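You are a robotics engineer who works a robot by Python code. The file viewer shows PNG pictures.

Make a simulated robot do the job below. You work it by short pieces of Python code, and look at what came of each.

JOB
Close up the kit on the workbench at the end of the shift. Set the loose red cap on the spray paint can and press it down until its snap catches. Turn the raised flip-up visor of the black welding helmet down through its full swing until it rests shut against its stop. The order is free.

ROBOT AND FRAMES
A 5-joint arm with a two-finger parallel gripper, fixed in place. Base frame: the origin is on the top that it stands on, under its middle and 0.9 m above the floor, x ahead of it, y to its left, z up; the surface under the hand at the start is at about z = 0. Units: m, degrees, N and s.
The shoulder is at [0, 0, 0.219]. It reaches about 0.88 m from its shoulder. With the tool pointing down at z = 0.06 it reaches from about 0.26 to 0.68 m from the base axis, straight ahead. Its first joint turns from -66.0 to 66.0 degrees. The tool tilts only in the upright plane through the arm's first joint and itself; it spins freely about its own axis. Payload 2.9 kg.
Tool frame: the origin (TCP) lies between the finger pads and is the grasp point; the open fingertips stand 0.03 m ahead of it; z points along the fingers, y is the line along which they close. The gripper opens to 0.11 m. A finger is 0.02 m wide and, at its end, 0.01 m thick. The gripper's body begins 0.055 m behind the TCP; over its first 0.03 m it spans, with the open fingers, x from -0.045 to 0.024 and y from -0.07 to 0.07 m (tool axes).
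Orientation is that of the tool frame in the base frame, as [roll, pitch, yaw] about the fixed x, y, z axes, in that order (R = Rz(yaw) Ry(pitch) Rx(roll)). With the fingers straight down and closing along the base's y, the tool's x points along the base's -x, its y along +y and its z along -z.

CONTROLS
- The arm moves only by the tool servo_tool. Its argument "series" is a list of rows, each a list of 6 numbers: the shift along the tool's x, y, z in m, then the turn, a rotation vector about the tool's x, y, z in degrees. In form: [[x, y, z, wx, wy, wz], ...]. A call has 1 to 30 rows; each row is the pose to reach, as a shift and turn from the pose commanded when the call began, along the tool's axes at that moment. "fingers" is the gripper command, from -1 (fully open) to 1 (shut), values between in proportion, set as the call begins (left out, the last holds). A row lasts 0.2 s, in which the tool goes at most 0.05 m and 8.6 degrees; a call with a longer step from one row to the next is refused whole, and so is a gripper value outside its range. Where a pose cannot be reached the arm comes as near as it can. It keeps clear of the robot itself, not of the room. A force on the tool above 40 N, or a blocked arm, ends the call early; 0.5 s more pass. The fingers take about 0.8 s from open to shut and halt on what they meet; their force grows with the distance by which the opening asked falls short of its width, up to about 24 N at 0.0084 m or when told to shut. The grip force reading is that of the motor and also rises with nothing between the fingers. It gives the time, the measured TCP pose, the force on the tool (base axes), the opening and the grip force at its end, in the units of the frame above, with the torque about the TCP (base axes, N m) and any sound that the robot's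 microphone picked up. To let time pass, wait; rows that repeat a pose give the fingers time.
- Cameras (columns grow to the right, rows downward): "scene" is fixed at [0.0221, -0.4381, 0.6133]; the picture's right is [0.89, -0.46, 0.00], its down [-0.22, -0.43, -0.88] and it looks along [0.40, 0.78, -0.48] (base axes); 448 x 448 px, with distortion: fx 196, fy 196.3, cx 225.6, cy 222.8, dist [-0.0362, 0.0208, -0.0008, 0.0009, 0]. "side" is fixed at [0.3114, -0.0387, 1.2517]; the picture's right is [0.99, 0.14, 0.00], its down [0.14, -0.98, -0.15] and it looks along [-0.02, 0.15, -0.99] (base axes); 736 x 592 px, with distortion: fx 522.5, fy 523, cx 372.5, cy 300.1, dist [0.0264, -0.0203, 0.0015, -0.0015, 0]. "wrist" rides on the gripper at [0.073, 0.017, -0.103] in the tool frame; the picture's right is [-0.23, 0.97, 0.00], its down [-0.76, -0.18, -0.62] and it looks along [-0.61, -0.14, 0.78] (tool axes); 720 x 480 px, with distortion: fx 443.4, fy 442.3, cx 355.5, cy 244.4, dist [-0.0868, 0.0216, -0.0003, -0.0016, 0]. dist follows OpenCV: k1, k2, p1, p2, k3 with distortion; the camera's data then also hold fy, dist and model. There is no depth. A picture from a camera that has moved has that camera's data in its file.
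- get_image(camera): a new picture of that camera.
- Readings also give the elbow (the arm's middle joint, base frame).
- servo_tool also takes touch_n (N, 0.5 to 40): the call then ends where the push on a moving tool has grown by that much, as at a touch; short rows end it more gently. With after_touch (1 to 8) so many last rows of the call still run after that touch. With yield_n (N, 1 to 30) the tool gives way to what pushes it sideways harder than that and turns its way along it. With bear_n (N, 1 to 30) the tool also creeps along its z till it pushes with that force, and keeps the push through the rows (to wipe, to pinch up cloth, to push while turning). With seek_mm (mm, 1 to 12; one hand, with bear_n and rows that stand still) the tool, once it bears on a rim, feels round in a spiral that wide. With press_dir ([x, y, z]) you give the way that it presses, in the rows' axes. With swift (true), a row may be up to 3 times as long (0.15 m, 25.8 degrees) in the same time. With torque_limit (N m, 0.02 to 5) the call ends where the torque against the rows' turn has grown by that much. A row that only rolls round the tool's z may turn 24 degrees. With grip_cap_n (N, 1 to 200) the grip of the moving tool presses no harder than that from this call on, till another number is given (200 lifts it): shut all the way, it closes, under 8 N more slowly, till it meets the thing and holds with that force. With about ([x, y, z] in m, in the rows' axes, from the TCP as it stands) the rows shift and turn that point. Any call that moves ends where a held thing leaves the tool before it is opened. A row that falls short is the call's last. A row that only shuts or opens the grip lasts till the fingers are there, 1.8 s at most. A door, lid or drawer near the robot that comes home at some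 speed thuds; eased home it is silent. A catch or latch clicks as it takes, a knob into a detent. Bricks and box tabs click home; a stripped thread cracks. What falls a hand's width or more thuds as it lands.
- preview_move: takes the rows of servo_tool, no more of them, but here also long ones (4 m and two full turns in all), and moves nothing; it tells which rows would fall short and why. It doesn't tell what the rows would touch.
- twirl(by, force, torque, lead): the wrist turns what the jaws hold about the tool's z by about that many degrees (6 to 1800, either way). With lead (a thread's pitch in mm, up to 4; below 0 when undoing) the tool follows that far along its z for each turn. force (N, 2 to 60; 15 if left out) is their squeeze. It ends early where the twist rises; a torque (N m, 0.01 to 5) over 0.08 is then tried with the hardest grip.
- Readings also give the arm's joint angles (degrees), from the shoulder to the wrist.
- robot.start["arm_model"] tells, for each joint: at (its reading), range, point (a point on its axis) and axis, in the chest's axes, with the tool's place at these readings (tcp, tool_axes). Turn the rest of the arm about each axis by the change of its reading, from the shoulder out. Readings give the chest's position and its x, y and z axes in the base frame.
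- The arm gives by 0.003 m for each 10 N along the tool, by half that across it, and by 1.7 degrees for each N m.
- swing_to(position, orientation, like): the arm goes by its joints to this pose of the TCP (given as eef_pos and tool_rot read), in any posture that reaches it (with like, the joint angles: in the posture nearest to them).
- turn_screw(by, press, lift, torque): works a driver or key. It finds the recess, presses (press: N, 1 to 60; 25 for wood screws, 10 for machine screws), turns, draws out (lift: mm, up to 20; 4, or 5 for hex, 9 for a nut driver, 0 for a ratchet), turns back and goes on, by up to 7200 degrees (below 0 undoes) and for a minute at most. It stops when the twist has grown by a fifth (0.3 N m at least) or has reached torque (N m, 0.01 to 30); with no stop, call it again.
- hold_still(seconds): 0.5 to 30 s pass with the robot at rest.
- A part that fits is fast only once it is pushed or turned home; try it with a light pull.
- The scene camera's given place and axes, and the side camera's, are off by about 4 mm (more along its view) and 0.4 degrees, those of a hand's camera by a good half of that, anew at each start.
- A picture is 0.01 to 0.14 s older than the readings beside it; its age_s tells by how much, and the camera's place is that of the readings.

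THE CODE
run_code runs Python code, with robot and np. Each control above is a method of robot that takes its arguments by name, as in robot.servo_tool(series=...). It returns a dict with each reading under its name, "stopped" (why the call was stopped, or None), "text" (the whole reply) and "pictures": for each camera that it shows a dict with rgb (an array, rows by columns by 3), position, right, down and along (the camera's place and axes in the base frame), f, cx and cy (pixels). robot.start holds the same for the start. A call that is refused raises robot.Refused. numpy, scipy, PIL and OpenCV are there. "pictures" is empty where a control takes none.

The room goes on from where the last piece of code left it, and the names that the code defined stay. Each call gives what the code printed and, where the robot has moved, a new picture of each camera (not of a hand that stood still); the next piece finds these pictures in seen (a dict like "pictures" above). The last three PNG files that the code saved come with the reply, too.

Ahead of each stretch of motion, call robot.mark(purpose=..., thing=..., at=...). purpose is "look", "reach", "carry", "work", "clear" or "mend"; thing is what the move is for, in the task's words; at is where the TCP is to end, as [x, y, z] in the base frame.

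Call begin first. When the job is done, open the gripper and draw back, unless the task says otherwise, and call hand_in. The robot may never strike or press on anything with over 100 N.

Request:
begin()

```text
The code runs in /workdir/runs/start0.
clock: 0.0
eef_pos: [0.3857, 0.0428, 0.4533]
tool_rot: [180.0, 0.0, 180.0]
wrist_force: [0.9, 0.4, -0.1]
ft_torque: [0.0, -0.01, -0.01]
grip_width: 0.1099
grasp_force: 0.0
joint angles: [-6.2, 5.5, 0.0, 72.4, 0.0, 102.1, 6.2]
elbow: [0.0586, 0.0047, 0.5548]
chest position: [0.0011, 0.0003, 0.2198]
chest axes: [[1.0, 0.0, 0.0], [0.0, 1.0, 0.0], [0.0, 0.0, 1.0]]
at 0 s; pictures: scene, wrist, side
```

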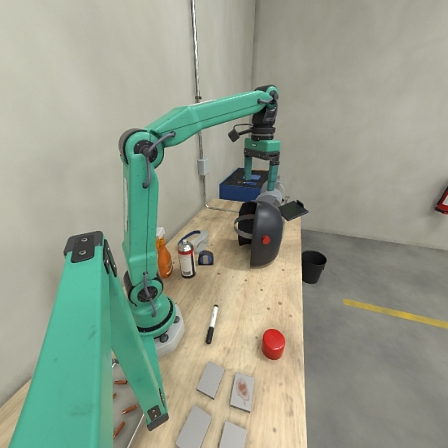

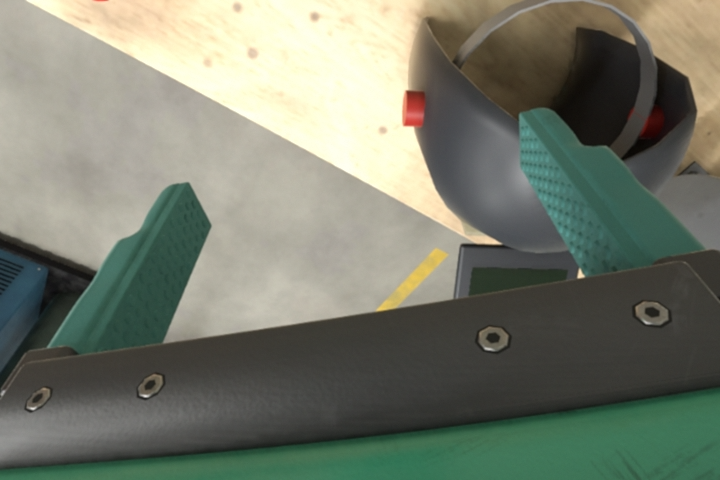

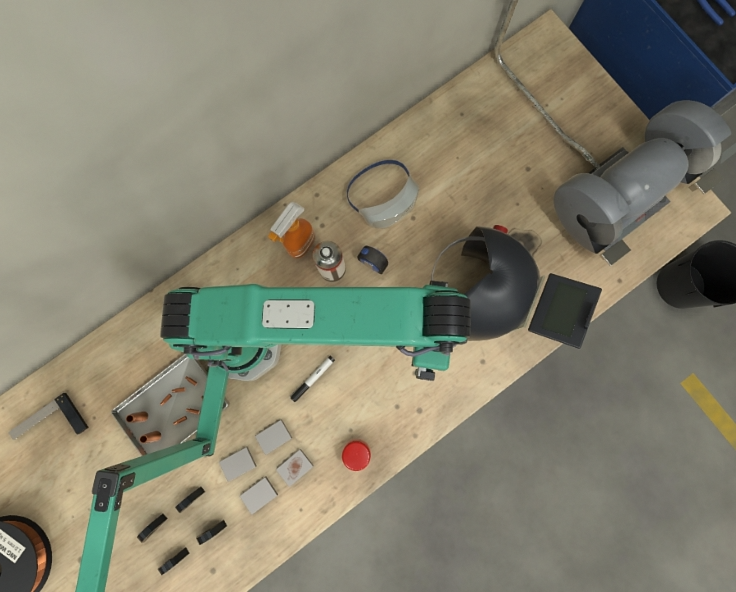

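```python
import cv2, numpy as np
from PIL import Image
print({k:v for k,v in robot.start.items() if k!='pictures'})
P=robot.start['pictures']
for k,v in P.items():
    print(k,{a:b for a,b in v.items() if a!='rgb'})
def crop(pic,x0,y0,x1,y1,s,name):
    im=pic['rgb'][y0:y1,x0:x1]
    im=cv2.resize(im,None,fx=s,fy=s,interpolation=cv2.INTER_CUBIC)
    Image.fromarray(im).save(name)
crop(P['scene'],140,170,330,380,5,'a.png')
crop(P['side'],420,200,630,370,5,'b.png')
crop(P['side'],250,190,430,490,4,'c.png')
```

```text
{'stopped': None, 'text': 'clock: 0.0\neef_pos: [0.3857, 0.0428, 0.4533]\ntool_rot: [180.0, 0.0, 180.0]\nwrist_force: [0.9, 0.4, -0.1]\nft_torque: [0.0, -0.01, -0.01]\ngrip_width: 0.1099\ngrasp_force: 0.0\njoint angles: [-6.2, 5.5, 0.0, 72.4, 0.0, 102.1, 6.2]\nelbow: [0.0586, 0.0047, 0.5548]\nchest position: [0.0011, 0.0003, 0.2198]\nchest axes: [[1.0, 0.0, 0.0], [0.0, 1.0, 0.0], [0.0, 0.0, 1.0]]', 'clock': 0.0, 'eef_pos': [0.3857, 0.0428, 0.4533], 'tool_rot': [180.0, 0.0, 180.0], 'wrist_force': [0.9, 0.4, -0.1], 'ft_torque': [0.0, -0.01, -0.01], 'grip_width': 0.1099, 'grasp_force': 0.0, 'joint angles': [-6.2, 5.5, 0.0, 72.4, 0.0, 102.1, 6.2], 'elbow': [0.0586, 0.0047, 0.5548], 'chest position': [0.0011, 0.0003, 0.2198], 'chest axes': [[1.0, 0.0, 0.0], [0.0, 1.0, 0.0], [0.0, 0.0, 1.0]], 'arm_model': {'at': [-6.21, 5.53, 0.0, 72.36, 0.0, 102.1, 6.21], 'range': [[-64.0, 64.0], [-84.0, 118.0], [0.0, 0.0], [2.0, 147.0], [0.0, 0.0], [-107.0, 124.0], [-172.0, 172.0]], 'point': [[0.0, 0.0, -0.119], [0.0, 0.0, 0.0], [0.0098, 0.0011, 0.1015], [0.0614, 0.0067, 0.3356], [0.161, 0.0175, 0.3869], [0.3858, 0.042, 0.4354], [0.3858, 0.042, 0.3694]], 'axis': [[0.0, 0.0, -1.0], [-0.1083, 0.9941, 0.0], [0.0, 0.0, 0.0], [-0.1083, 0.9941, 0.0], [0.0, 0.0, 0.0], [-0.1083, 0.9941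, 0.0], [0.0001, 0.0, -1.0]], 'slides': [False, False, False, False, False, False, False], 'tcp': [0.3858, 0.042, 0.2344], 'tool_axes': [[-1.0, 0.0, -0.0001], [0.0, 1.0, 0.0], [0.0001, 0.0, -1.0]]}}
scene {'position': array([ 0.0221, -0.4381,  0.6133]), 'right': array([ 0.8896, -0.4567,  0.    ]), 'down': array([-0.2184, -0.4254, -0.8783]), 'along': array([ 0.4011,  0.7813, -0.4782]), 'f': 196.0, 'cx': 225.6, 'cy': 222.8, 'fy': 196.3, 'dist': array([-0.0362,  0.0208, -0.0008,  0.0009,  0.    ]), 'model': 'radial', 'age_s': 0.031}
wrist {'position': array([0.3124, 0.0588, 0.5572]), 'right': array([2.257e-01, 9.742e-01, 4.000e-04]), 'down': array([ 0.7611, -0.1766,  0.6241]), 'along': array([ 0.6082, -0.1406, -0.7813]), 'f': 443.4, 'cx': 355.5, 'cy': 244.4, 'fy': 442.3, 'dist': array([-0.0868,  0.0216, -0.0003, -0.0016,  0.    ]), 'model': 'radial', 'age_s': 0.025}
side {'position': array([ 0.3114, -0.0387,  1.2517]), 'right': array([0.9895, 0.1448, 0.    ]), 'down': array([ 0.1432, -0.9781, -0.1508]), 'along': array([-0.0218,  0.1492, -0.9886]), 'f': 522.5, 'cx': 372.5, 'cy': 300.1, 'fy': 523.0, 'dist': array([ 0.0264, -0.0203,  0.0015, -0.0015,  0.    ]), 'model': 'radial', 'age_s': 0.024}
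at 0 s; pictures: a.png, b.png, c.png
```

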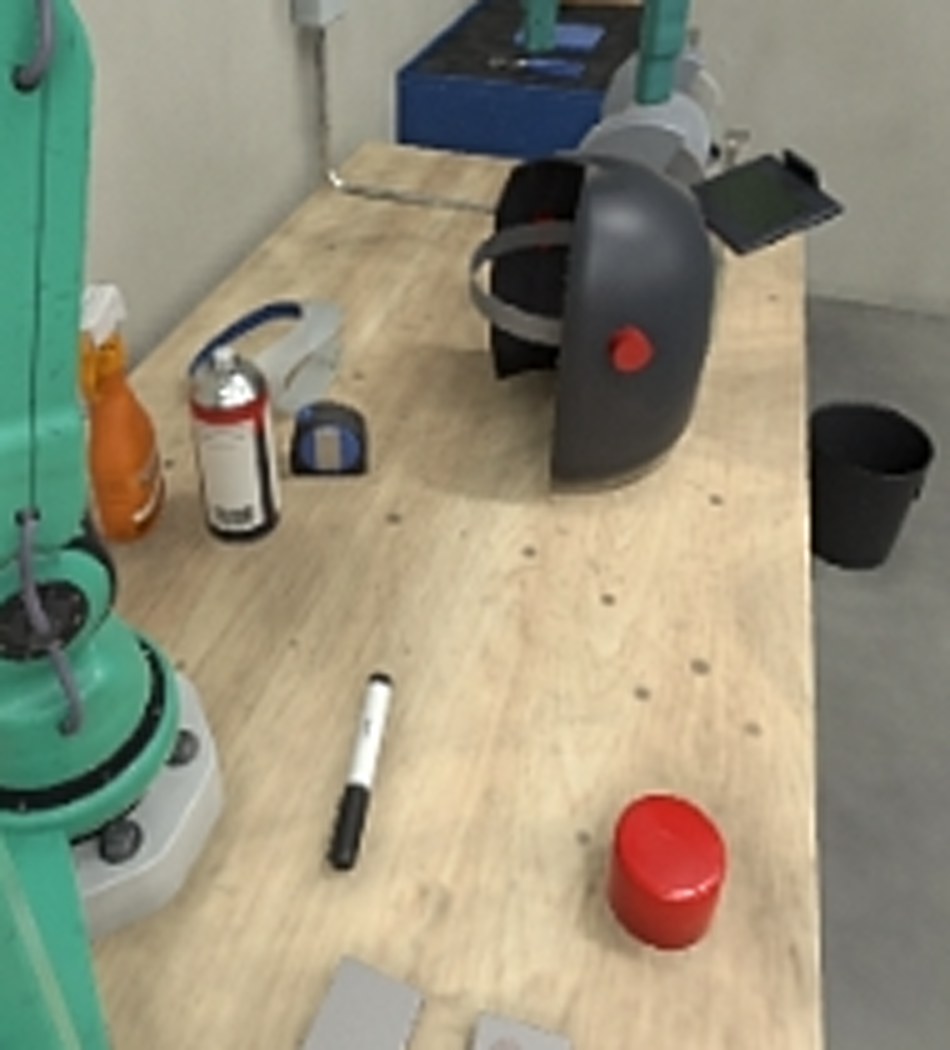

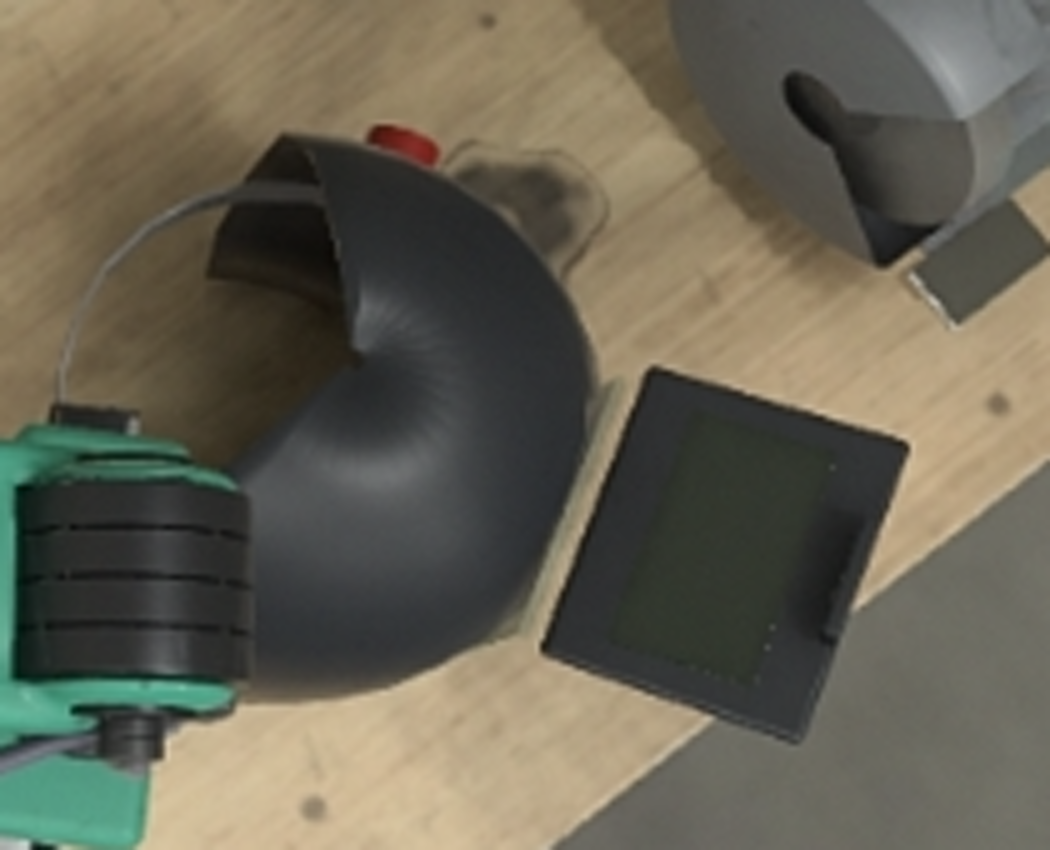

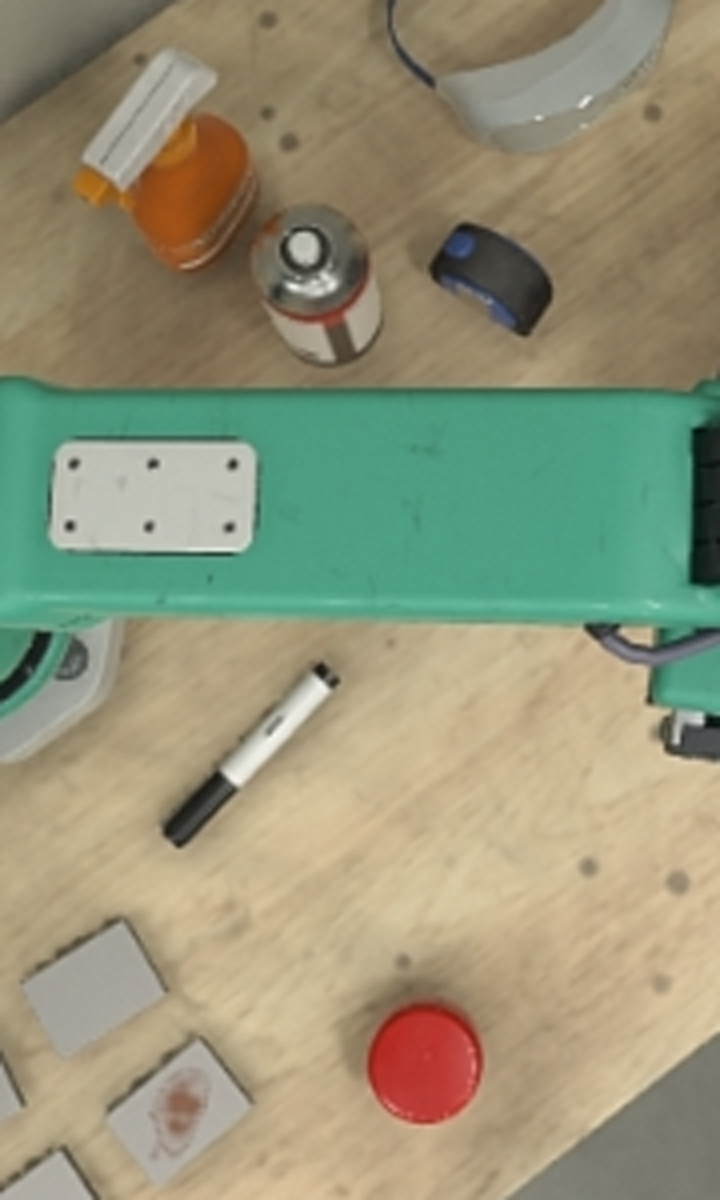

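```python
from scipy.spatial.transform import Rotation as Rot
from scipy.optimize import least_squares
np.set_printoptions(precision=4,suppress=True)
def KD(p): return np.array([[p['f'],0,p['cx']],[0,p['fy'],p['cy']],[0,0,1]]),np.array(p['dist'],float)
def RC(p): return np.array([p['right'],p['down'],p['along']])
def ray(p,uv):
    K,D=KD(p)
    n=cv2.undistortPointsIter(np.array([[uv]],float),K,D,None,None,(3,100,1e-10))[0,0] if hasattr(cv2,'undistortPointsIter') else cv2.undistortPoints(np.array([[uv]],float),K,D)[0,0]
    d=RC(p).T@np.array([n[0],n[1],1]); return np.array(p['position']),d/np.linalg.norm(d)
def proj(p,X):
    K,D=KD(p); X=np.atleast_2d(np.array(X,float))
    c=(X-p['position'])@RC(p).T
    return cv2.projectPoints(c,np.zeros(3),np.zeros(3),K,D)[0][:,0]
def atz(p,uv,z):
    o,d=ray(p,uv); return o+d*(z-o[2])/d[2]
def tri(*obs):
    A=np.zeros((3,3));b=np.zeros(3);rs=[ray(p,uv) for p,uv in obs]
    for o,d in rs:
        M=np.eye(3)-np.outer(d,d);A+=M;b+=M@o
    X=np.linalg.solve(A,b)
    return X,[round(float(np.linalg.norm(np.cross(X-o,d))),4) for o,d in rs]
def avg(cam,n=8):
    ps=[robot.get_image(camera=cam)['pictures'][cam] for i in range(n)]
    p=dict(ps[0]); p['rgb']=np.mean([q['rgb'].astype(float) for q in ps],0).round().astype(np.uint8); return p
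S0=avg('scene');T0=avg('side');W0=avg('wrist',2)
def gcrop(pic,x0,y0,x1,y1,s,name,step=10,pts=None,gamma=1,lines=None):
    im=pic['rgb'][y0:y1,x0:x1]
    im=(255*(im/255.)**gamma).astype(np.uint8)
    im=cv2.resize(im,None,fx=s,fy=s,interpolation=cv2.INTER_CUBIC).copy()
    for x in range((x0//step+1)*step,x1,step):
        u=int((x-x0+.5)*s); cv2.line(im,(u,0),(u,8),(255,255,0),1); cv2.putText(im,str(x),(u-12,20),0,.4,(0,0,255),1)
    for y in range((y0//step+1)*step,y1,step):
        v=int((y-y0+.5)*s); cv2.line(im,(0,v),(8,v),(255,255,0),1); cv2.putText(im,str(y),(10,v+4),0,.4,(0,0,255),1)
    if pts is not None:
        for q in pts:
            cv2.circle(im,(int((q[0]-x0+.5)*s),int((q[1]-y0+.5)*s)),1,(0,255,255),-1)
    if lines is not None:
        for L in lines:
            cv2.polylines(im,[((np.array(L)-[x0,y0]+.5)*s).astype(np.int32)],False,(0,255,255),1)
    Image.fromarray(im).save(name)
gcrop(S0,255,185,320,240,16,'a.png',5,gamma=.7)
gcrop(S0,165,230,215,285,16,'b.png',5)
gcrop(T0,305,232,355,287,16,'c.png',5)
def c2(x,y,x0,y0,s): return ((x+.5)/s-.5+x0,(y+.5)/s-.5+y0)
sc=lambda x,y:(S0,c2(x,y,140,170,5)); sb=lambda x,y:(T0,c2(x,y,420,200,5)); sd=lambda x,y:(T0,c2(x,y,250,190,4))
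print('cap top',tri(sc(670,845),sd(425,1064)))
print('nozzle',tri(sc(223,353),sd(303,245)))
print('v hinge near',tri(sc(738,251),sb(543,651)))
print('v hinge far',tri(sc(690,188),sb(651,367)))
print('v tip near',tri(sc(843,207),sb(799,743)))
print('v tip far',tri(sc(773,153),sb(910,443)))
```

```text
cap top (array([ 0.2982, -0.2066,  0.051 ]), [0.0012, 0.0012])
nozzle (array([0.1733, 0.2124, 0.1819]), [0.0016, 0.0016])
v hinge near (array([0.6005, 0.1038, 0.2216]), [0.0015, 0.0015])
v hinge far (array([0.6345, 0.2178, 0.2289]), [0.005, 0.005])
v tip near (array([0.6906, 0.0787, 0.2546]), [0.0014, 0.0014])
v tip far (array([0.7241, 0.1989, 0.2551]), [0.0002, 0.0002])
at 0 s; pictures: a.png, b.png, c.png
```

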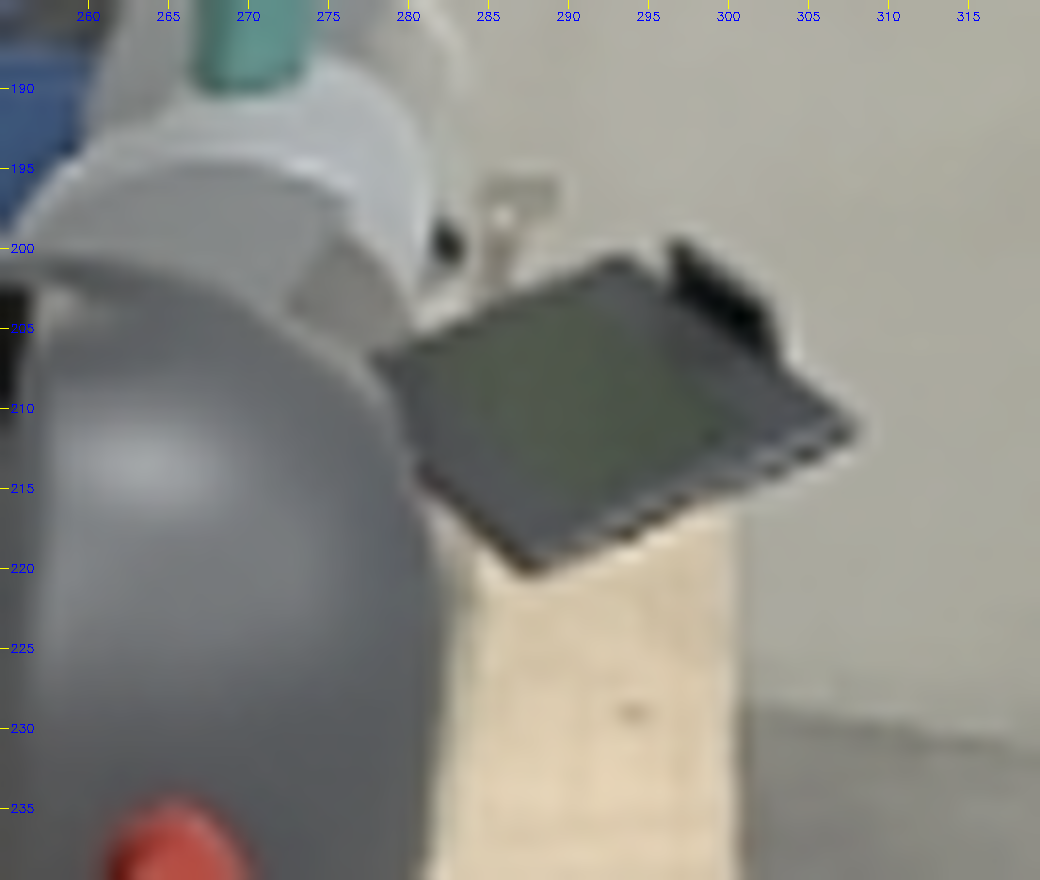

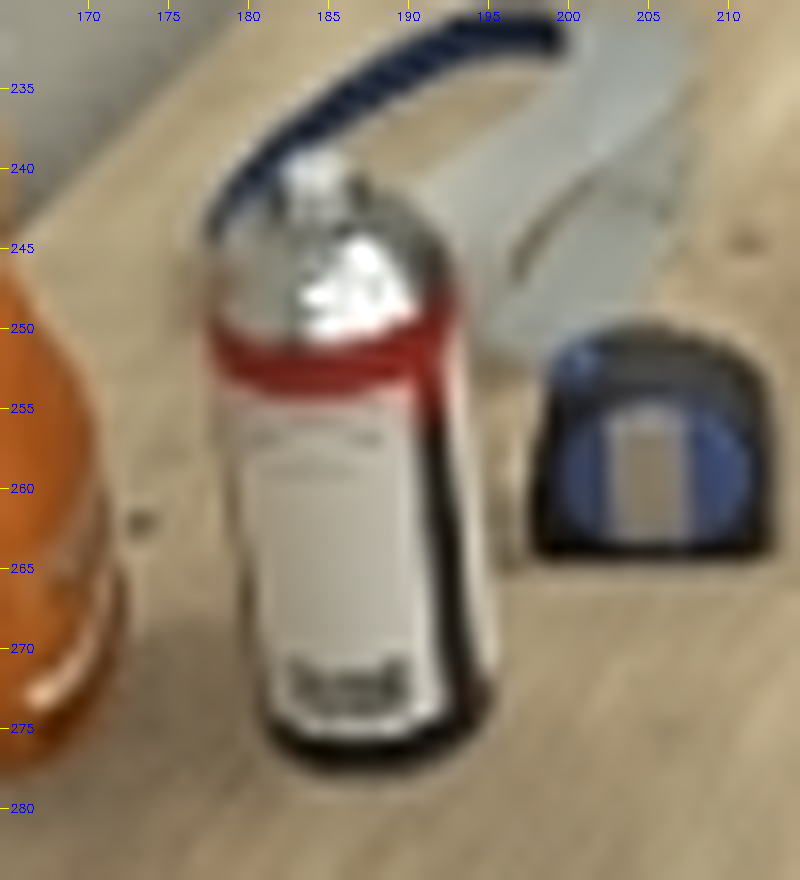

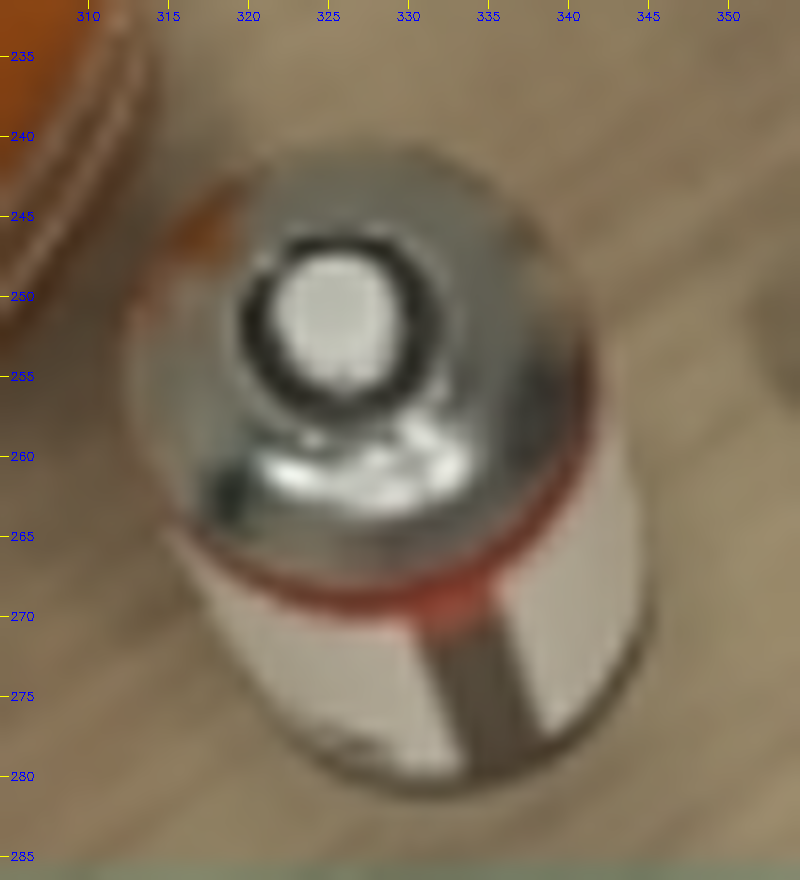

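```python
def circ(c,r,z,n=48):
    a=np.linspace(0,2*np.pi,n); return np.c_[c[0]+r*np.cos(a),c[1]+r*np.sin(a),np.full(n,z)]
print('bottle top',tri(sc(100,288),sd(165,75)))
print('bottle neck',tri(sc(103,360),sd(172,145)))
print('helmet top',tri(sc(585,165),sb(358,357)))
print('knot',tri(sc(700,666),sd(678,882)),tri(sc(642,693),sd(588,867)),tri(sc(752,729),sd(661,984)),tri(sc(583,837),sd(403,961)))
print('knot', tri(sc(715,499),sb(313,808)))
print('knotW',tri(sc(700,666),(W0,(253,53))),tri(sd(678,882),(W0,(253,53))))
c=(0.2982,-0.2066)
gcrop(S0,252,320,296,368,18,'a.png',5,pts=np.r_[proj(S0,circ(c,.032,.051)),proj(S0,circ(c,.032,0))])
gcrop(T0,334,434,378,478,18,'b.png',5,pts=np.r_[proj(T0,circ(c,.032,.051)),proj(T0,circ(c,.032,0))])
gcrop(S0,200,75,320,215,7,'c.png',10,gamma=.8)
```

```text
bottle top (array([0.0965, 0.2788, 0.2275]), [0.0008, 0.0008])
bottle neck (array([0.0907, 0.2597, 0.1717]), [0.0051, 0.0051])
helmet top (array([0.5012, 0.1961, 0.2858]), [0.0029, 0.0029])
knot (array([ 0.4284, -0.0906,  0.0041]), [0.0014, 0.0014]) (array([ 0.3751, -0.0898,  0.0045]), [0.0014, 0.0014]) (array([ 0.426 , -0.1489,  0.0035]), [0.0018, 0.0018]) (array([ 0.276 , -0.158 ,  0.0039]), [0.0016, 0.0016])
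knot (array([0.5609, 0.0435, 0.006 ]), [0.0016, 0.0016])
knotW (array([ 0.4255, -0.0924,  0.0082]), [0.0009, 0.0009]) (array([ 0.4276, -0.092 ,  0.009 ]), [0.0015, 0.0015])
at 0 s; pictures: a.png, b.png, c.png
```

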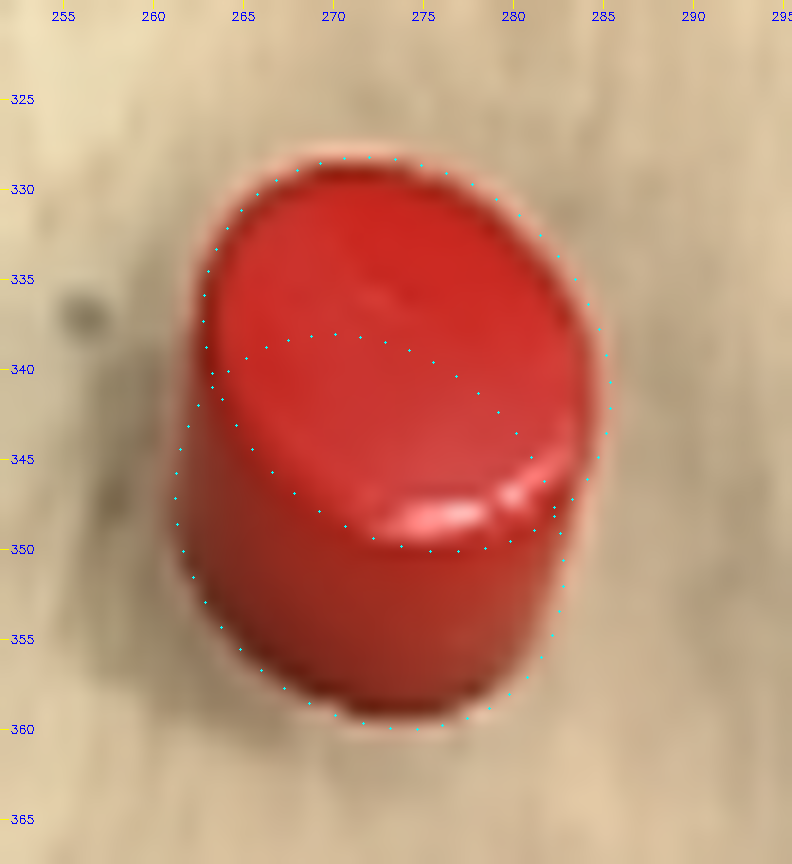

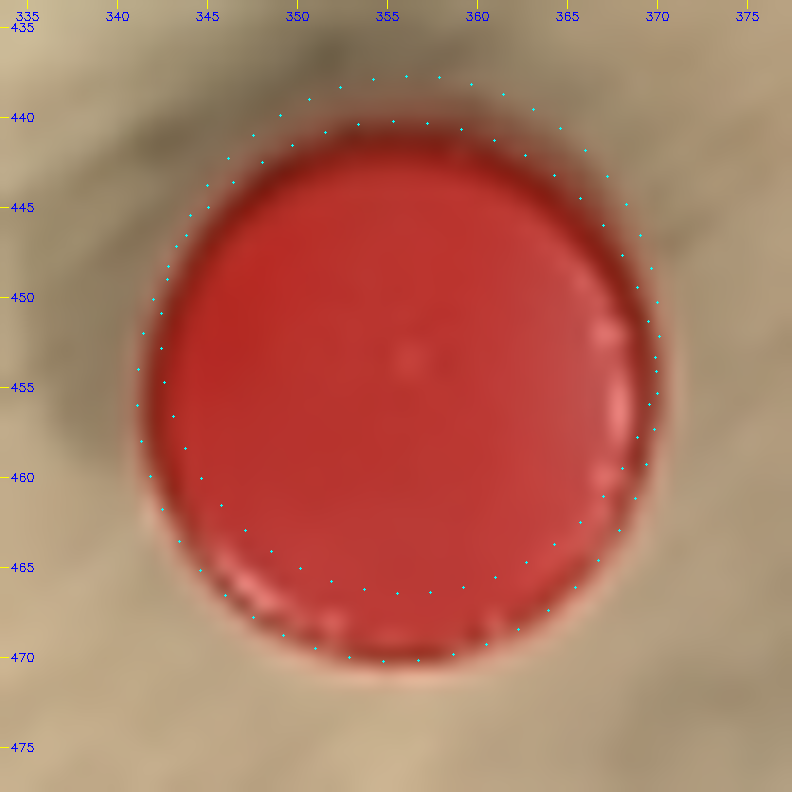

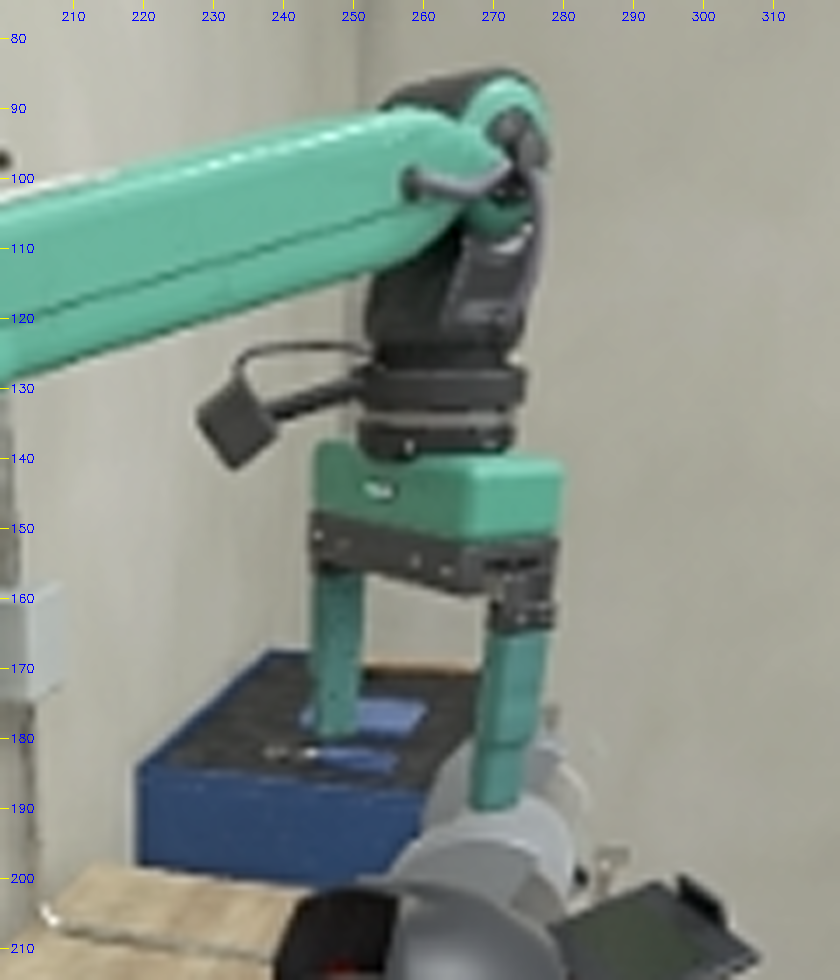

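```python
last=robot.start
def Rof(rpy): return Rot.from_euler('xyz',rpy,degrees=True)
def Rd(yaw): return Rof([180,0,yaw])
cmd=[np.array(last['eef_pos']),Rof(last['tool_rot'])]
def rows_of(poses):
    p0,R0=cmd
    return [list(map(float,np.r_[R0.inv().apply(np.array(p)-p0),(R0.inv()*R).as_rotvec(degrees=True)])) for p,R in poses]
def ease(n):
    # trapezoid speed profile
    v=np.minimum(np.minimum(np.arange(1,n+1),np.arange(n,0,-1))/3.,1); return np.cumsum(v)/v.sum()
def line(p,R,step=.042,ast=7.5):
    p0,R0=cmd; p=np.array(p,float); rv=(R0.inv()*R).as_rotvec()
    for n in range(1,31):
        s=ease(n); m=np.diff(np.r_[0,s]).max()
        if m*np.linalg.norm(p-p0)<=step and m*np.degrees(np.linalg.norm(rv))<=ast: break
    return [(p0+(p-p0)*t,R0*Rot.from_rotvec(rv*t)) for t in s]
log=[]
def run(poses,**kw):
    global last,cmd
    r=robot.servo_tool(series=rows_of(poses),**kw); last=r; log.append(r)
    if r['stopped'] or any(k in kw for k in('bear_n','yield_n')): cmd=[np.array(r['eef_pos']),Rof(r['tool_rot'])]
    else: cmd=[np.array(poses[-1][0],float),poses[-1][1]]
    print(r['text']); return r
tgt=[0.298,-0.207,0.115]
ps=line(tgt,Rd(195))
print(robot.preview_move(series=rows_of(ps))['text'])
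robot.mark(purpose='reach',thing='red cap',at=[0.298,-0.207,0.037])
r=run(ps)
W1=avg('wrist',3);S1=avg('scene');T1=avg('side');L1=last
```

```text
every row is in reach
clock: 3.2
eef_pos: [0.2979, -0.2076, 0.1142]
tool_rot: [179.9, -0.1, -165.1]
wrist_force: [0.0, 0.1, -0.1]
ft_torque: [0.02, -0.04, -0.02]
grip_width: 0.1099
grasp_force: 0.0
joint angles: [34.9, 13.7, 0.0, 122.8, 0.0, 43.6, -49.8]
elbow: [0.0898, -0.0643, 0.5416]
joints allow a turn about the tool's z of: [220.0, -120.0]
chest position: [0.0011, 0.0003, 0.2198]
chest axes: [[1.0, 0.0, 0.0], [0.0, 1.0, 0.0], [0.0, 0.0, 1.0]]
at 3 s; pictures: scene, wrist, side
```

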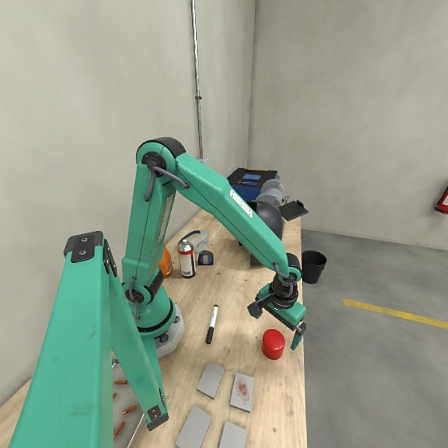

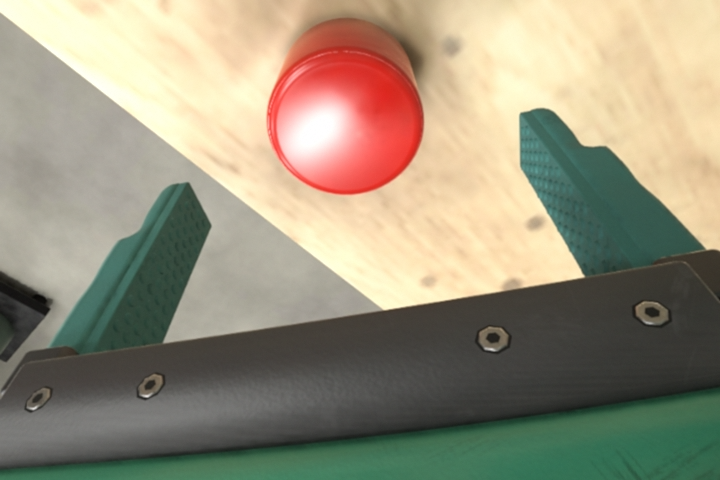

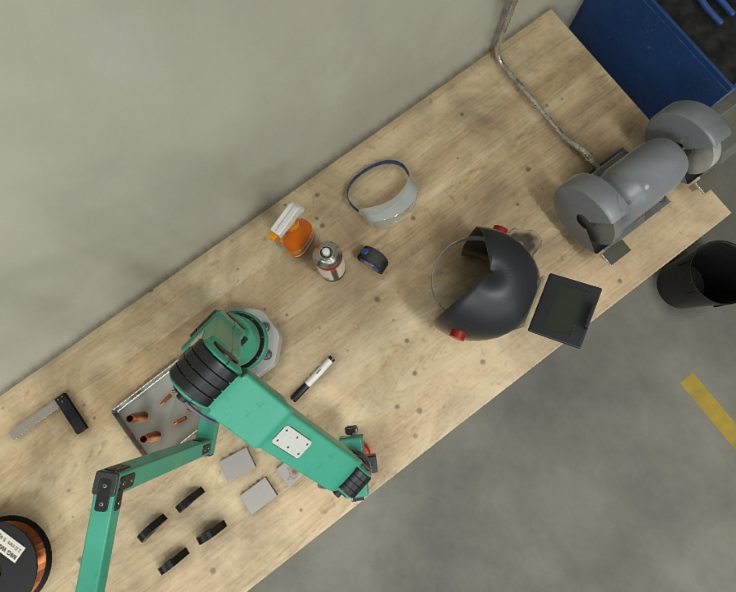

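```python
def knot(p,uv,rad):
    g=p['rgb'].astype(float)[...,1:].mean(2)
    u,v=int(round(uv[0])),int(round(uv[1]))
    ys,xs=np.mgrid[max(v-rad,0):v+rad+1,max(u-rad,0):u+rad+1]
    z=g[ys,xs]
    def f(q): return (q[0]+q[1]*(xs-u)+q[2]*(ys-v)-q[3]*np.exp(-(((xs-q[4])**2+(ys-q[5])**2)/(2*q[6]**2))**1.5)-z).ravel()
    q=least_squares(f,[np.median(z),0,0,40,uv[0],uv[1],rad/3]).x
    return q[4:6],q[3],q[6]
KN={'a':(0.4284,-0.0906),'b':(0.3751,-0.0898),'c':(0.426,-0.1489),'d':(0.276,-0.158),'e':(0.5609,0.0435)}
KN['f']=atz(*sc(607,599),.005)[:2];KN['g']=atz(*sc(528,551),.005)[:2];KN['h']=atz(*sc(394,517),.005)[:2]
for k,v in KN.items():
    X=[v[0],v[1],.004]
    print(k,np.array(v),[ (n,proj(p,X)[0].round(1)) for n,p in(('S0',S0),('T1',T1),('W0',W0),('W1',W1))])
def tool2w(L,X): return np.array(L['eef_pos'])+Rof(L['tool_rot']).apply(X)
tips=[[sx*.01,sy*.055,.03] for sx in(-1,1) for sy in(-1,1)]
pp=proj(W1,tool2w(L1,tips));print(pp)
gcrop(W1,130,160,250,280,8,'a.png',10,pts=pp)
gcrop(W1,490,90,610,210,8,'b.png',10,pts=pp)
gcrop(W1,240,0,480,220,4,'c.png',20,pts=np.r_[proj(W1,circ(c,.031,.047)),proj(W1,circ(c,.031,0))])
```

```text
a [ 0.4284 -0.0906] [('S0', array([280. , 302.9])), ('T1', array([418.8, 409.6])), ('W0', array([256. ,  53.4])), ('W1', array([522.4, 289.6]))]
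b [ 0.3751 -0.0898] [('S0', array([268.4, 308.4])), ('T1', array([396.2, 405.9])), ('W0', array([240.5,   7. ])), ('W1', array([546.9, 226.3]))]
c [ 0.426  -0.1489] [('S0', array([290.6, 315.4])), ('T1', array([414.5, 435. ])), ('W0', array([210.6,  63.2])), ('W1', array([438.3, 285.5]))]
d [ 0.276 -0.158] [('S0', array([256.7, 337.1])), ('T1', array([349.9, 429.3])), ('W0', array([146. , -73.3])), ('W1', array([465.5,  49.7]))]
e [0.5609 0.0435] [('S0', array([282.9, 269.8])), ('T1', array([481.6, 360.7])), ('W0', array([386.3, 129.2])), ('W1', array([625.4, 397.1]))]
f [ 0.4037 -0.0054] [('S0', array([261. , 289.6])), ('T1', array([413.2, 371.6])), ('W0', array([318.5,  14.3])), ('W1', array([654.8, 264.6]))]
g [0.3756 0.0685] [('S0', array([245.2, 280. ])), ('T1', array([405.6, 338.9])), ('W0', array([376.7, -28.5])), ('W1', array([777.5, 233.9]))]
h [0.2921 0.1577] [('S0', array([218.4, 273.2])), ('T1', array([376.4, 297.3])), ('W0', array([ 448.7, -142.3])), ('W1', array([1045.4,  112.2]))]
[[219.6628 225.3929]
 [521.8776 166.6214]
 [196.362  180.0602]
 [521.4235 111.6779]]
at 3 s; pictures: a.png, b.png, c.png
```

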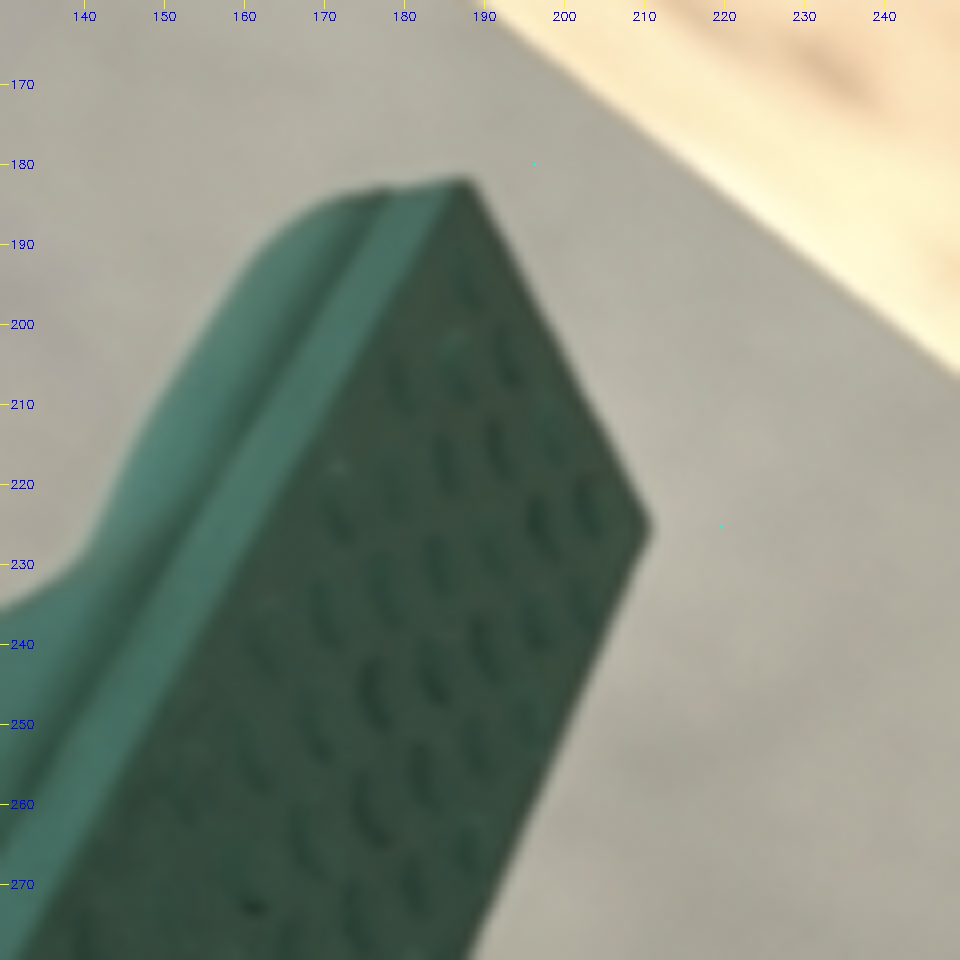

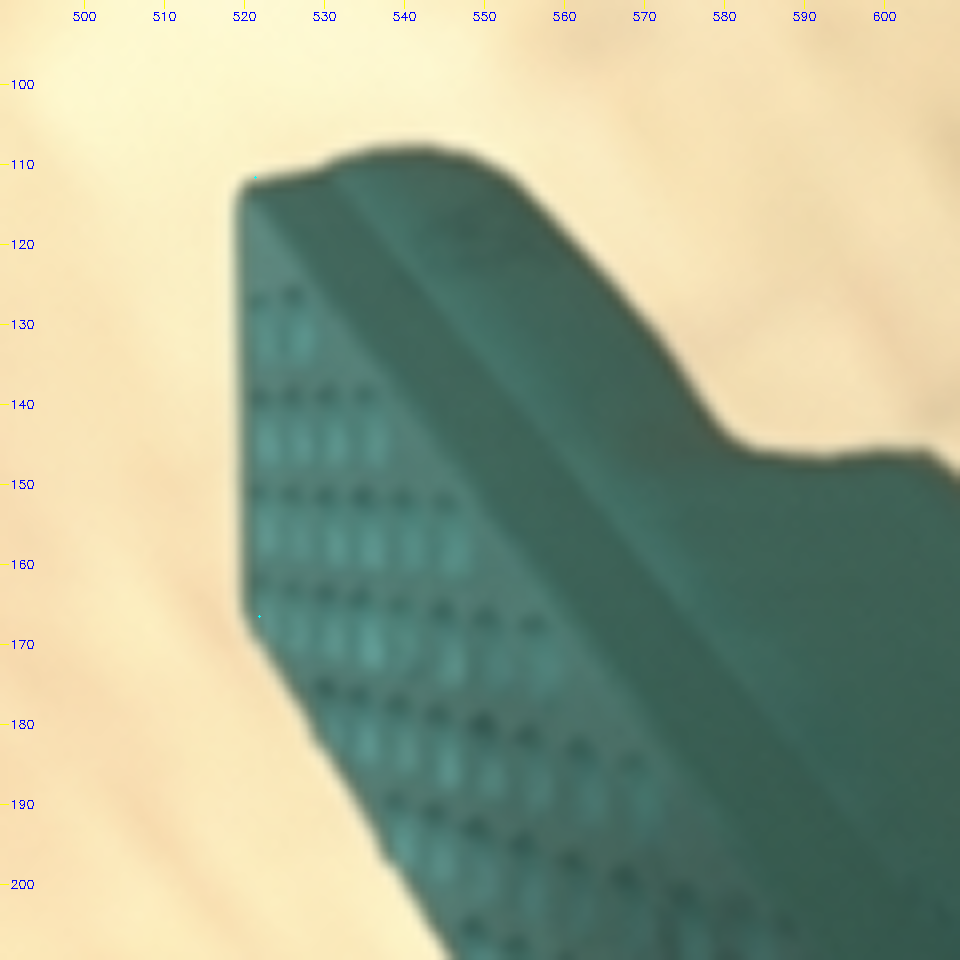

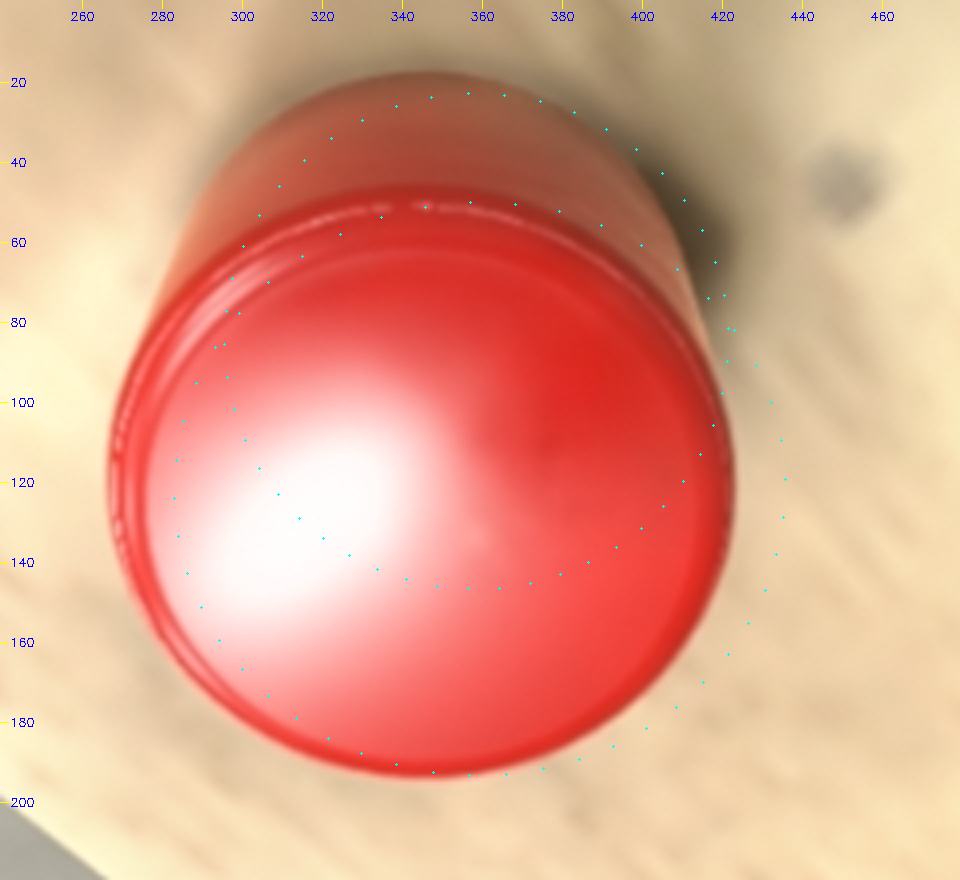

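```python
obs=[]  # (cam type, pic, name, uv, sigma)
for k,v in KN.items():
    X=[v[0],v[1],.004]
    for t,p,rad in(('s',S0,3),('t',T1,5)):
        uv,a,s=knot(p,proj(p,X)[0]+([0.6,0] if t=='t' else [-.3,0]),rad); print(k,t,uv,round(a),round(s,1)); obs.append((t,p,k,uv,.25))
for p,k,uv,rad in((W0,'a',(253,53),9),(W0,'b',(238,8),7),(W0,'c',(208,62),8),(W0,'e',(383,130),7),(W0,'f',(315,17),8),(W1,'b',(535,223),14),(W1,'c',(428,282),10),(W1,'d',(451,46),16)):
    uv,a,s=knot(p,uv,rad); print(k,'w',uv,round(a),round(s,1)); obs.append(('w',p,k,uv,.7))
obs+= [('s',S0,'nz',(184.2,239.8),.5),('t',T1,'nz',(325.5,250.6),.4),
       ('s',S0,'v1',(308.3,211.0),.5),('t',T1,'v1',c2(799,743,420,200,5),.5),
       ('s',S0,'v2',(287.6,220.0),.6),('t',T1,'v2',c2(543,651,420,200,5),.6)]
FREE={'nz':[0.173,0.212,0.182],'v1':[0.69,0.079,0.255],'v2':[0.6,0.104,0.222]}
def corr(p,d):
    q=dict(p); R=RC(p); U,_,Vt=np.linalg.svd(R); R=U@Vt
    q['position']=np.array(p['position'])+R.T@d[:3]
    R2=Rot.from_rotvec(d[3:]).as_matrix().T@R
    q['right'],q['down'],q['along']=R2; return q
tipuv=np.array([[211.3,225.3],[519.7,166.2],[188.3,181.3],[519.0,112.3]])
def BA(use_tips=True):
    kn=list(KN);fr=list(FREE)
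    x0=np.r_[np.zeros(18),0,.0097,.03,np.ravel([KN[k] for k in kn]),np.ravel([FREE[k] for k in fr])]
    def un(x):
        D={'s':x[:6],'t':x[6:12],'w':x[12:18]}
        X={k:np.r_[x[21+2*i:23+2*i],x[18]] for i,k in enumerate(kn)}; o=21+2*len(kn)
        X.update({k:x[o+3*i:o+3*i+3] for i,k in enumerate(fr)}); return D,X
    def f(x):
        D,X=un(x); r=[]
        for t,p,k,uv,s in obs: r+=list((proj(corr(p,D[t]),X[k])[0]-uv)/s)
        if use_tips:
            tp=[[sx*x[19],sy*.055,x[20]] for sx in(-1,1) for sy in(-1,1)]
            r+=list((proj(corr(W1,D['w']),tool2w(L1,tp))-tipuv).ravel()/1.)
        for t,m in(('s',1),('t',1),('w',.6)):
            r+=list(D[t][:3]/(m*np.array([.003,.003,.005])))+list(D[t][3:]/(m*np.radians(.3)))
        r+=[x[18]/.001,(x[19]-.01)/.001,(x[20]-.03)/.001]
        return np.array(r)
    s=least_squares(f,x0,loss='soft_l1',x_scale=.001); D,X=un(s.x)
    print('res',s.fun.round(1)); print({k:(v[:3]*1000,np.degrees(v[3:])) for k,v in D.items()},s.x[18:21]); print({k:X[k] for k in fr})
    return D,X
D,XX=BA()
```

```text
a s [279.5673 302.9289] 65 1.2
a t [419.0666 410.3251] 48 2.2
b s [267.9228 308.225 ] 68 1.0
b t [396.7087 406.3409] 49 1.7
c s [290.0537 315.4175] 46 1.1
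c t [414.7    435.3299] 35 1.9
d s [256.1351 337.153 ] 46 0.9
d t [347.7899 430.5859] 172 4.9
e s [282.7578 269.5374] 66 0.8
e t [482.3082 361.3637] 51 1.8
f s [261.0992 289.4801] 79 0.9
f t [414.2916 372.7515] 59 1.8
g s [245.3044 279.9186] 66 0.8
g t [406.5232 340.2213] 49 1.7
h s [218.148 273.168] 55 1.0
h t [376.6043 298.821 ] 39 2.2
a w [252.0235  52.825 ] 50 4.0
b w [236.9278   6.992 ] 55 3.5
c w [207.0922  62.2718] 37 3.2
e w [382.3878 129.8251] 55 2.9
f w [314.3201  16.3116] 69 3.5
b w [534.5369 223.332 ] 57 5.5
c w [427.8049 281.3247] 42 5.3
d w [452.1548  46.3106] 39 6.9
res [-0.  -0.2 -0.2  0.1  0.2  0.1 -0.4  0.6 -0.1 -0.1 -0.2  0.8 -0.4  0.4
  8.1 -2.  -0.2  0.1  0.2 -0.1  0.2 -0.1 -0.2 -0.1  0.2 -0.1 -0.1 -0.
  0.5  0.2 -0.2 -0.2  0.1  0.1  0.1 -0.1 -0.   0.  -0.3 -0.1 -0.1  0.2
  0.5  0.4  0.5  0.3 -0.6 -0.4  0.1  0.  -0.  -0.   0.1  0.  -0.  -0.
 -0.4 -0.   0.1  0.1  0.4  0.1 -0.3 -0.1  0.1 -0.1 -0.1  0.   0.3  0.6
 -0.  -0.7  0.9 -0.2  0.   0.2  0.  -0.2  0.3  0.5  0.8  0.1  0.4 -0.9
  0.9 -0.5 -0.9 -0.4 -1.9]
{'s': (array([ 0.9961,  1.7917, -0.0305]), array([-0.2206,  0.2723, -0.0749])), 't': (array([0.0391, 0.6345, 0.2496]), array([-0.0607,  0.0808,  0.1573])), 'w': (array([1.5036, 0.2634, 1.1891]), array([-0.1532,  0.1555, -0.09  ]))} [-0.0009  0.0096  0.0281]
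{'nz': array([0.1764, 0.2123, 0.1772]), 'v1': array([0.6949, 0.0756, 0.2501]), 'v2': array([0.605 , 0.1011, 0.2156])}
at 3 s; pictures: none, as the robot has not moved
```

```python
obs=[o for o in obs if not(o[0]=='t' and o[2]=='d')]
D,XX=BA()
from scipy.ndimage import map_coordinates, gaussian_filter
def radial_edges(p,cuv,angs,r0,r1,chan=lambda im:im[...,1],sign=1,sg=.8):
    g=gaussian_filter(chan(p['rgb'].astype(float)),sg); out=[]
    rr=np.arange(r0,r1,.1)
    for a in np.radians(angs):
        v=map_coordinates(g,[cuv[1]+rr*np.sin(a),cuv[0]+rr*np.cos(a)],order=3,mode='nearest')
        d=np.gradient(v); i=np.argmax(sign*d if sign else abs(d)); out.append([cuv[0]+rr[i]*np.cos(a),cuv[1]+rr[i]*np.sin(a)])
    return np.array(out)
def fitc(p,uvs,z):
    Q=np.array([atz(p,u,z)[:2] for u in uvs])
    s=least_squares(lambda q:np.linalg.norm(Q-q[:2],axis=1)-q[2],np.r_[Q.mean(0),.03]); return s.x,s.fun.std()
Wc=corr(W1,D['w']);Sc=corr(S0,D['s']);Tc=corr(T0,D['t'])
e_top=radial_edges(W1,(345,120),np.arange(-10,191,8),65,88)
e_bot=radial_edges(W1,(346,80),np.arange(215,300,5),54,70)
for z in(.038,.042,.046,.05):print('top',z,fitc(Wc,e_top,z))
print('bot',fitc(Wc,e_bot,0))
eT=radial_edges(T0,(356,455.5),np.arange(0,181,10),10,18)
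for z in(.038,.046):print('T',z,fitc(Tc,eT,z))
eS=radial_edges(S0,(273.5,338.5),np.arange(190,370,10),7,14)
for z in(.038,.042,.046,.05):print('S',z,fitc(Sc,eS,z))
q,_=fitc(Wc,e_top,.044)
gcrop(W1,240,0,480,220,4,'c.png',20,pts=np.r_[proj(Wc,circ(q,q[2],.044)),proj(Wc,circ(q,q[2],0))])
gcrop(S0,252,320,296,368,18,'a.png',5,pts=np.r_[proj(Sc,circ(q,q[2],.044)),proj(Sc,circ(q,q[2],0))])
```

```text
res [ 0.1  0.  -0.1 -0.1  0.3  0.3  0.1  0.3 -0.1  0.1 -0.1  0.1 -0.1 -0.4
 -0.1 -0.   0.1  0.   0.2 -0.   0.  -0.2  0.1  0.  -0.  -0.   0.1  0.2
 -0.  -0.1 -0.1  0.1 -0.1 -0.1 -0.   0.1 -0.1 -0.  -0.3 -0.   0.5  0.
  0.1  0.2 -0.2 -0.  -0.2 -0.   0.1  0.   0.2  0.  -0.  -0.1 -0.4 -0.
  0.1  0.1  0.3  0.  -0.3 -0.1  0.1 -0.2 -0.1  0.   0.4  0.4 -0.  -1.
  0.7 -0.2  0.   0.2 -0.3 -0.3  0.   0.3  1.1  0.1  0.6 -0.4  0.1 -0.8
 -0.8 -0.4 -1.4]
{'s': (array([ 1.2881,  1.3092, -0.2056]), array([-0.3075,  0.2171, -0.0726])), 't': (array([ 0.055 ,  0.471 , -1.5114]), array([-0.0986,  0.002 ,  0.0995])), 'w': (array([1.9379, 0.1244, 1.7192]), array([-0.0666,  0.011 , -0.1384]))} [-0.0008  0.0096  0.0286]
{'nz': array([0.1749, 0.2114, 0.1774]), 'v1': array([0.6944, 0.0754, 0.2493]), 'v2': array([0.6043, 0.1008, 0.215 ])}
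top 0.038 (array([ 0.3026, -0.2107,  0.0333]), np.float64(0.0001398830764458039))
top 0.042 (array([ 0.3008, -0.2107,  0.0325]), np.float64(0.00013673316714349354))
top 0.046 (array([ 0.2991, -0.2107,  0.0318]), np.float64(0.00013358325784117595))
top 0.05 (array([ 0.2973, -0.2106,  0.031 ]), np.float64(0.00013043334853886064))
bot (array([ 0.2986, -0.2106,  0.0325]), np.float64(2.532048826067232e-05))
T 0.038 (array([ 0.2984, -0.212 ,  0.0324]), np.float64(0.00027938843411066364))
T 0.046 (array([ 0.2985, -0.2109,  0.0322]), np.float64(0.0002775490258510444))
S 0.038 (array([ 0.303 , -0.2074,  0.0321]), np.float64(0.00023768801498841739))
S 0.042 (array([ 0.3011, -0.209 ,  0.0319]), np.float64(0.00023603236924903747))
S 0.046 (array([ 0.2991, -0.2106,  0.0317]), np.float64(0.00023437672350966926))
S 0.05 (array([ 0.2972, -0.2122,  0.0315]), np.float64(0.0002327210777702835))
at 3 s; pictures: c.png, a.png
```

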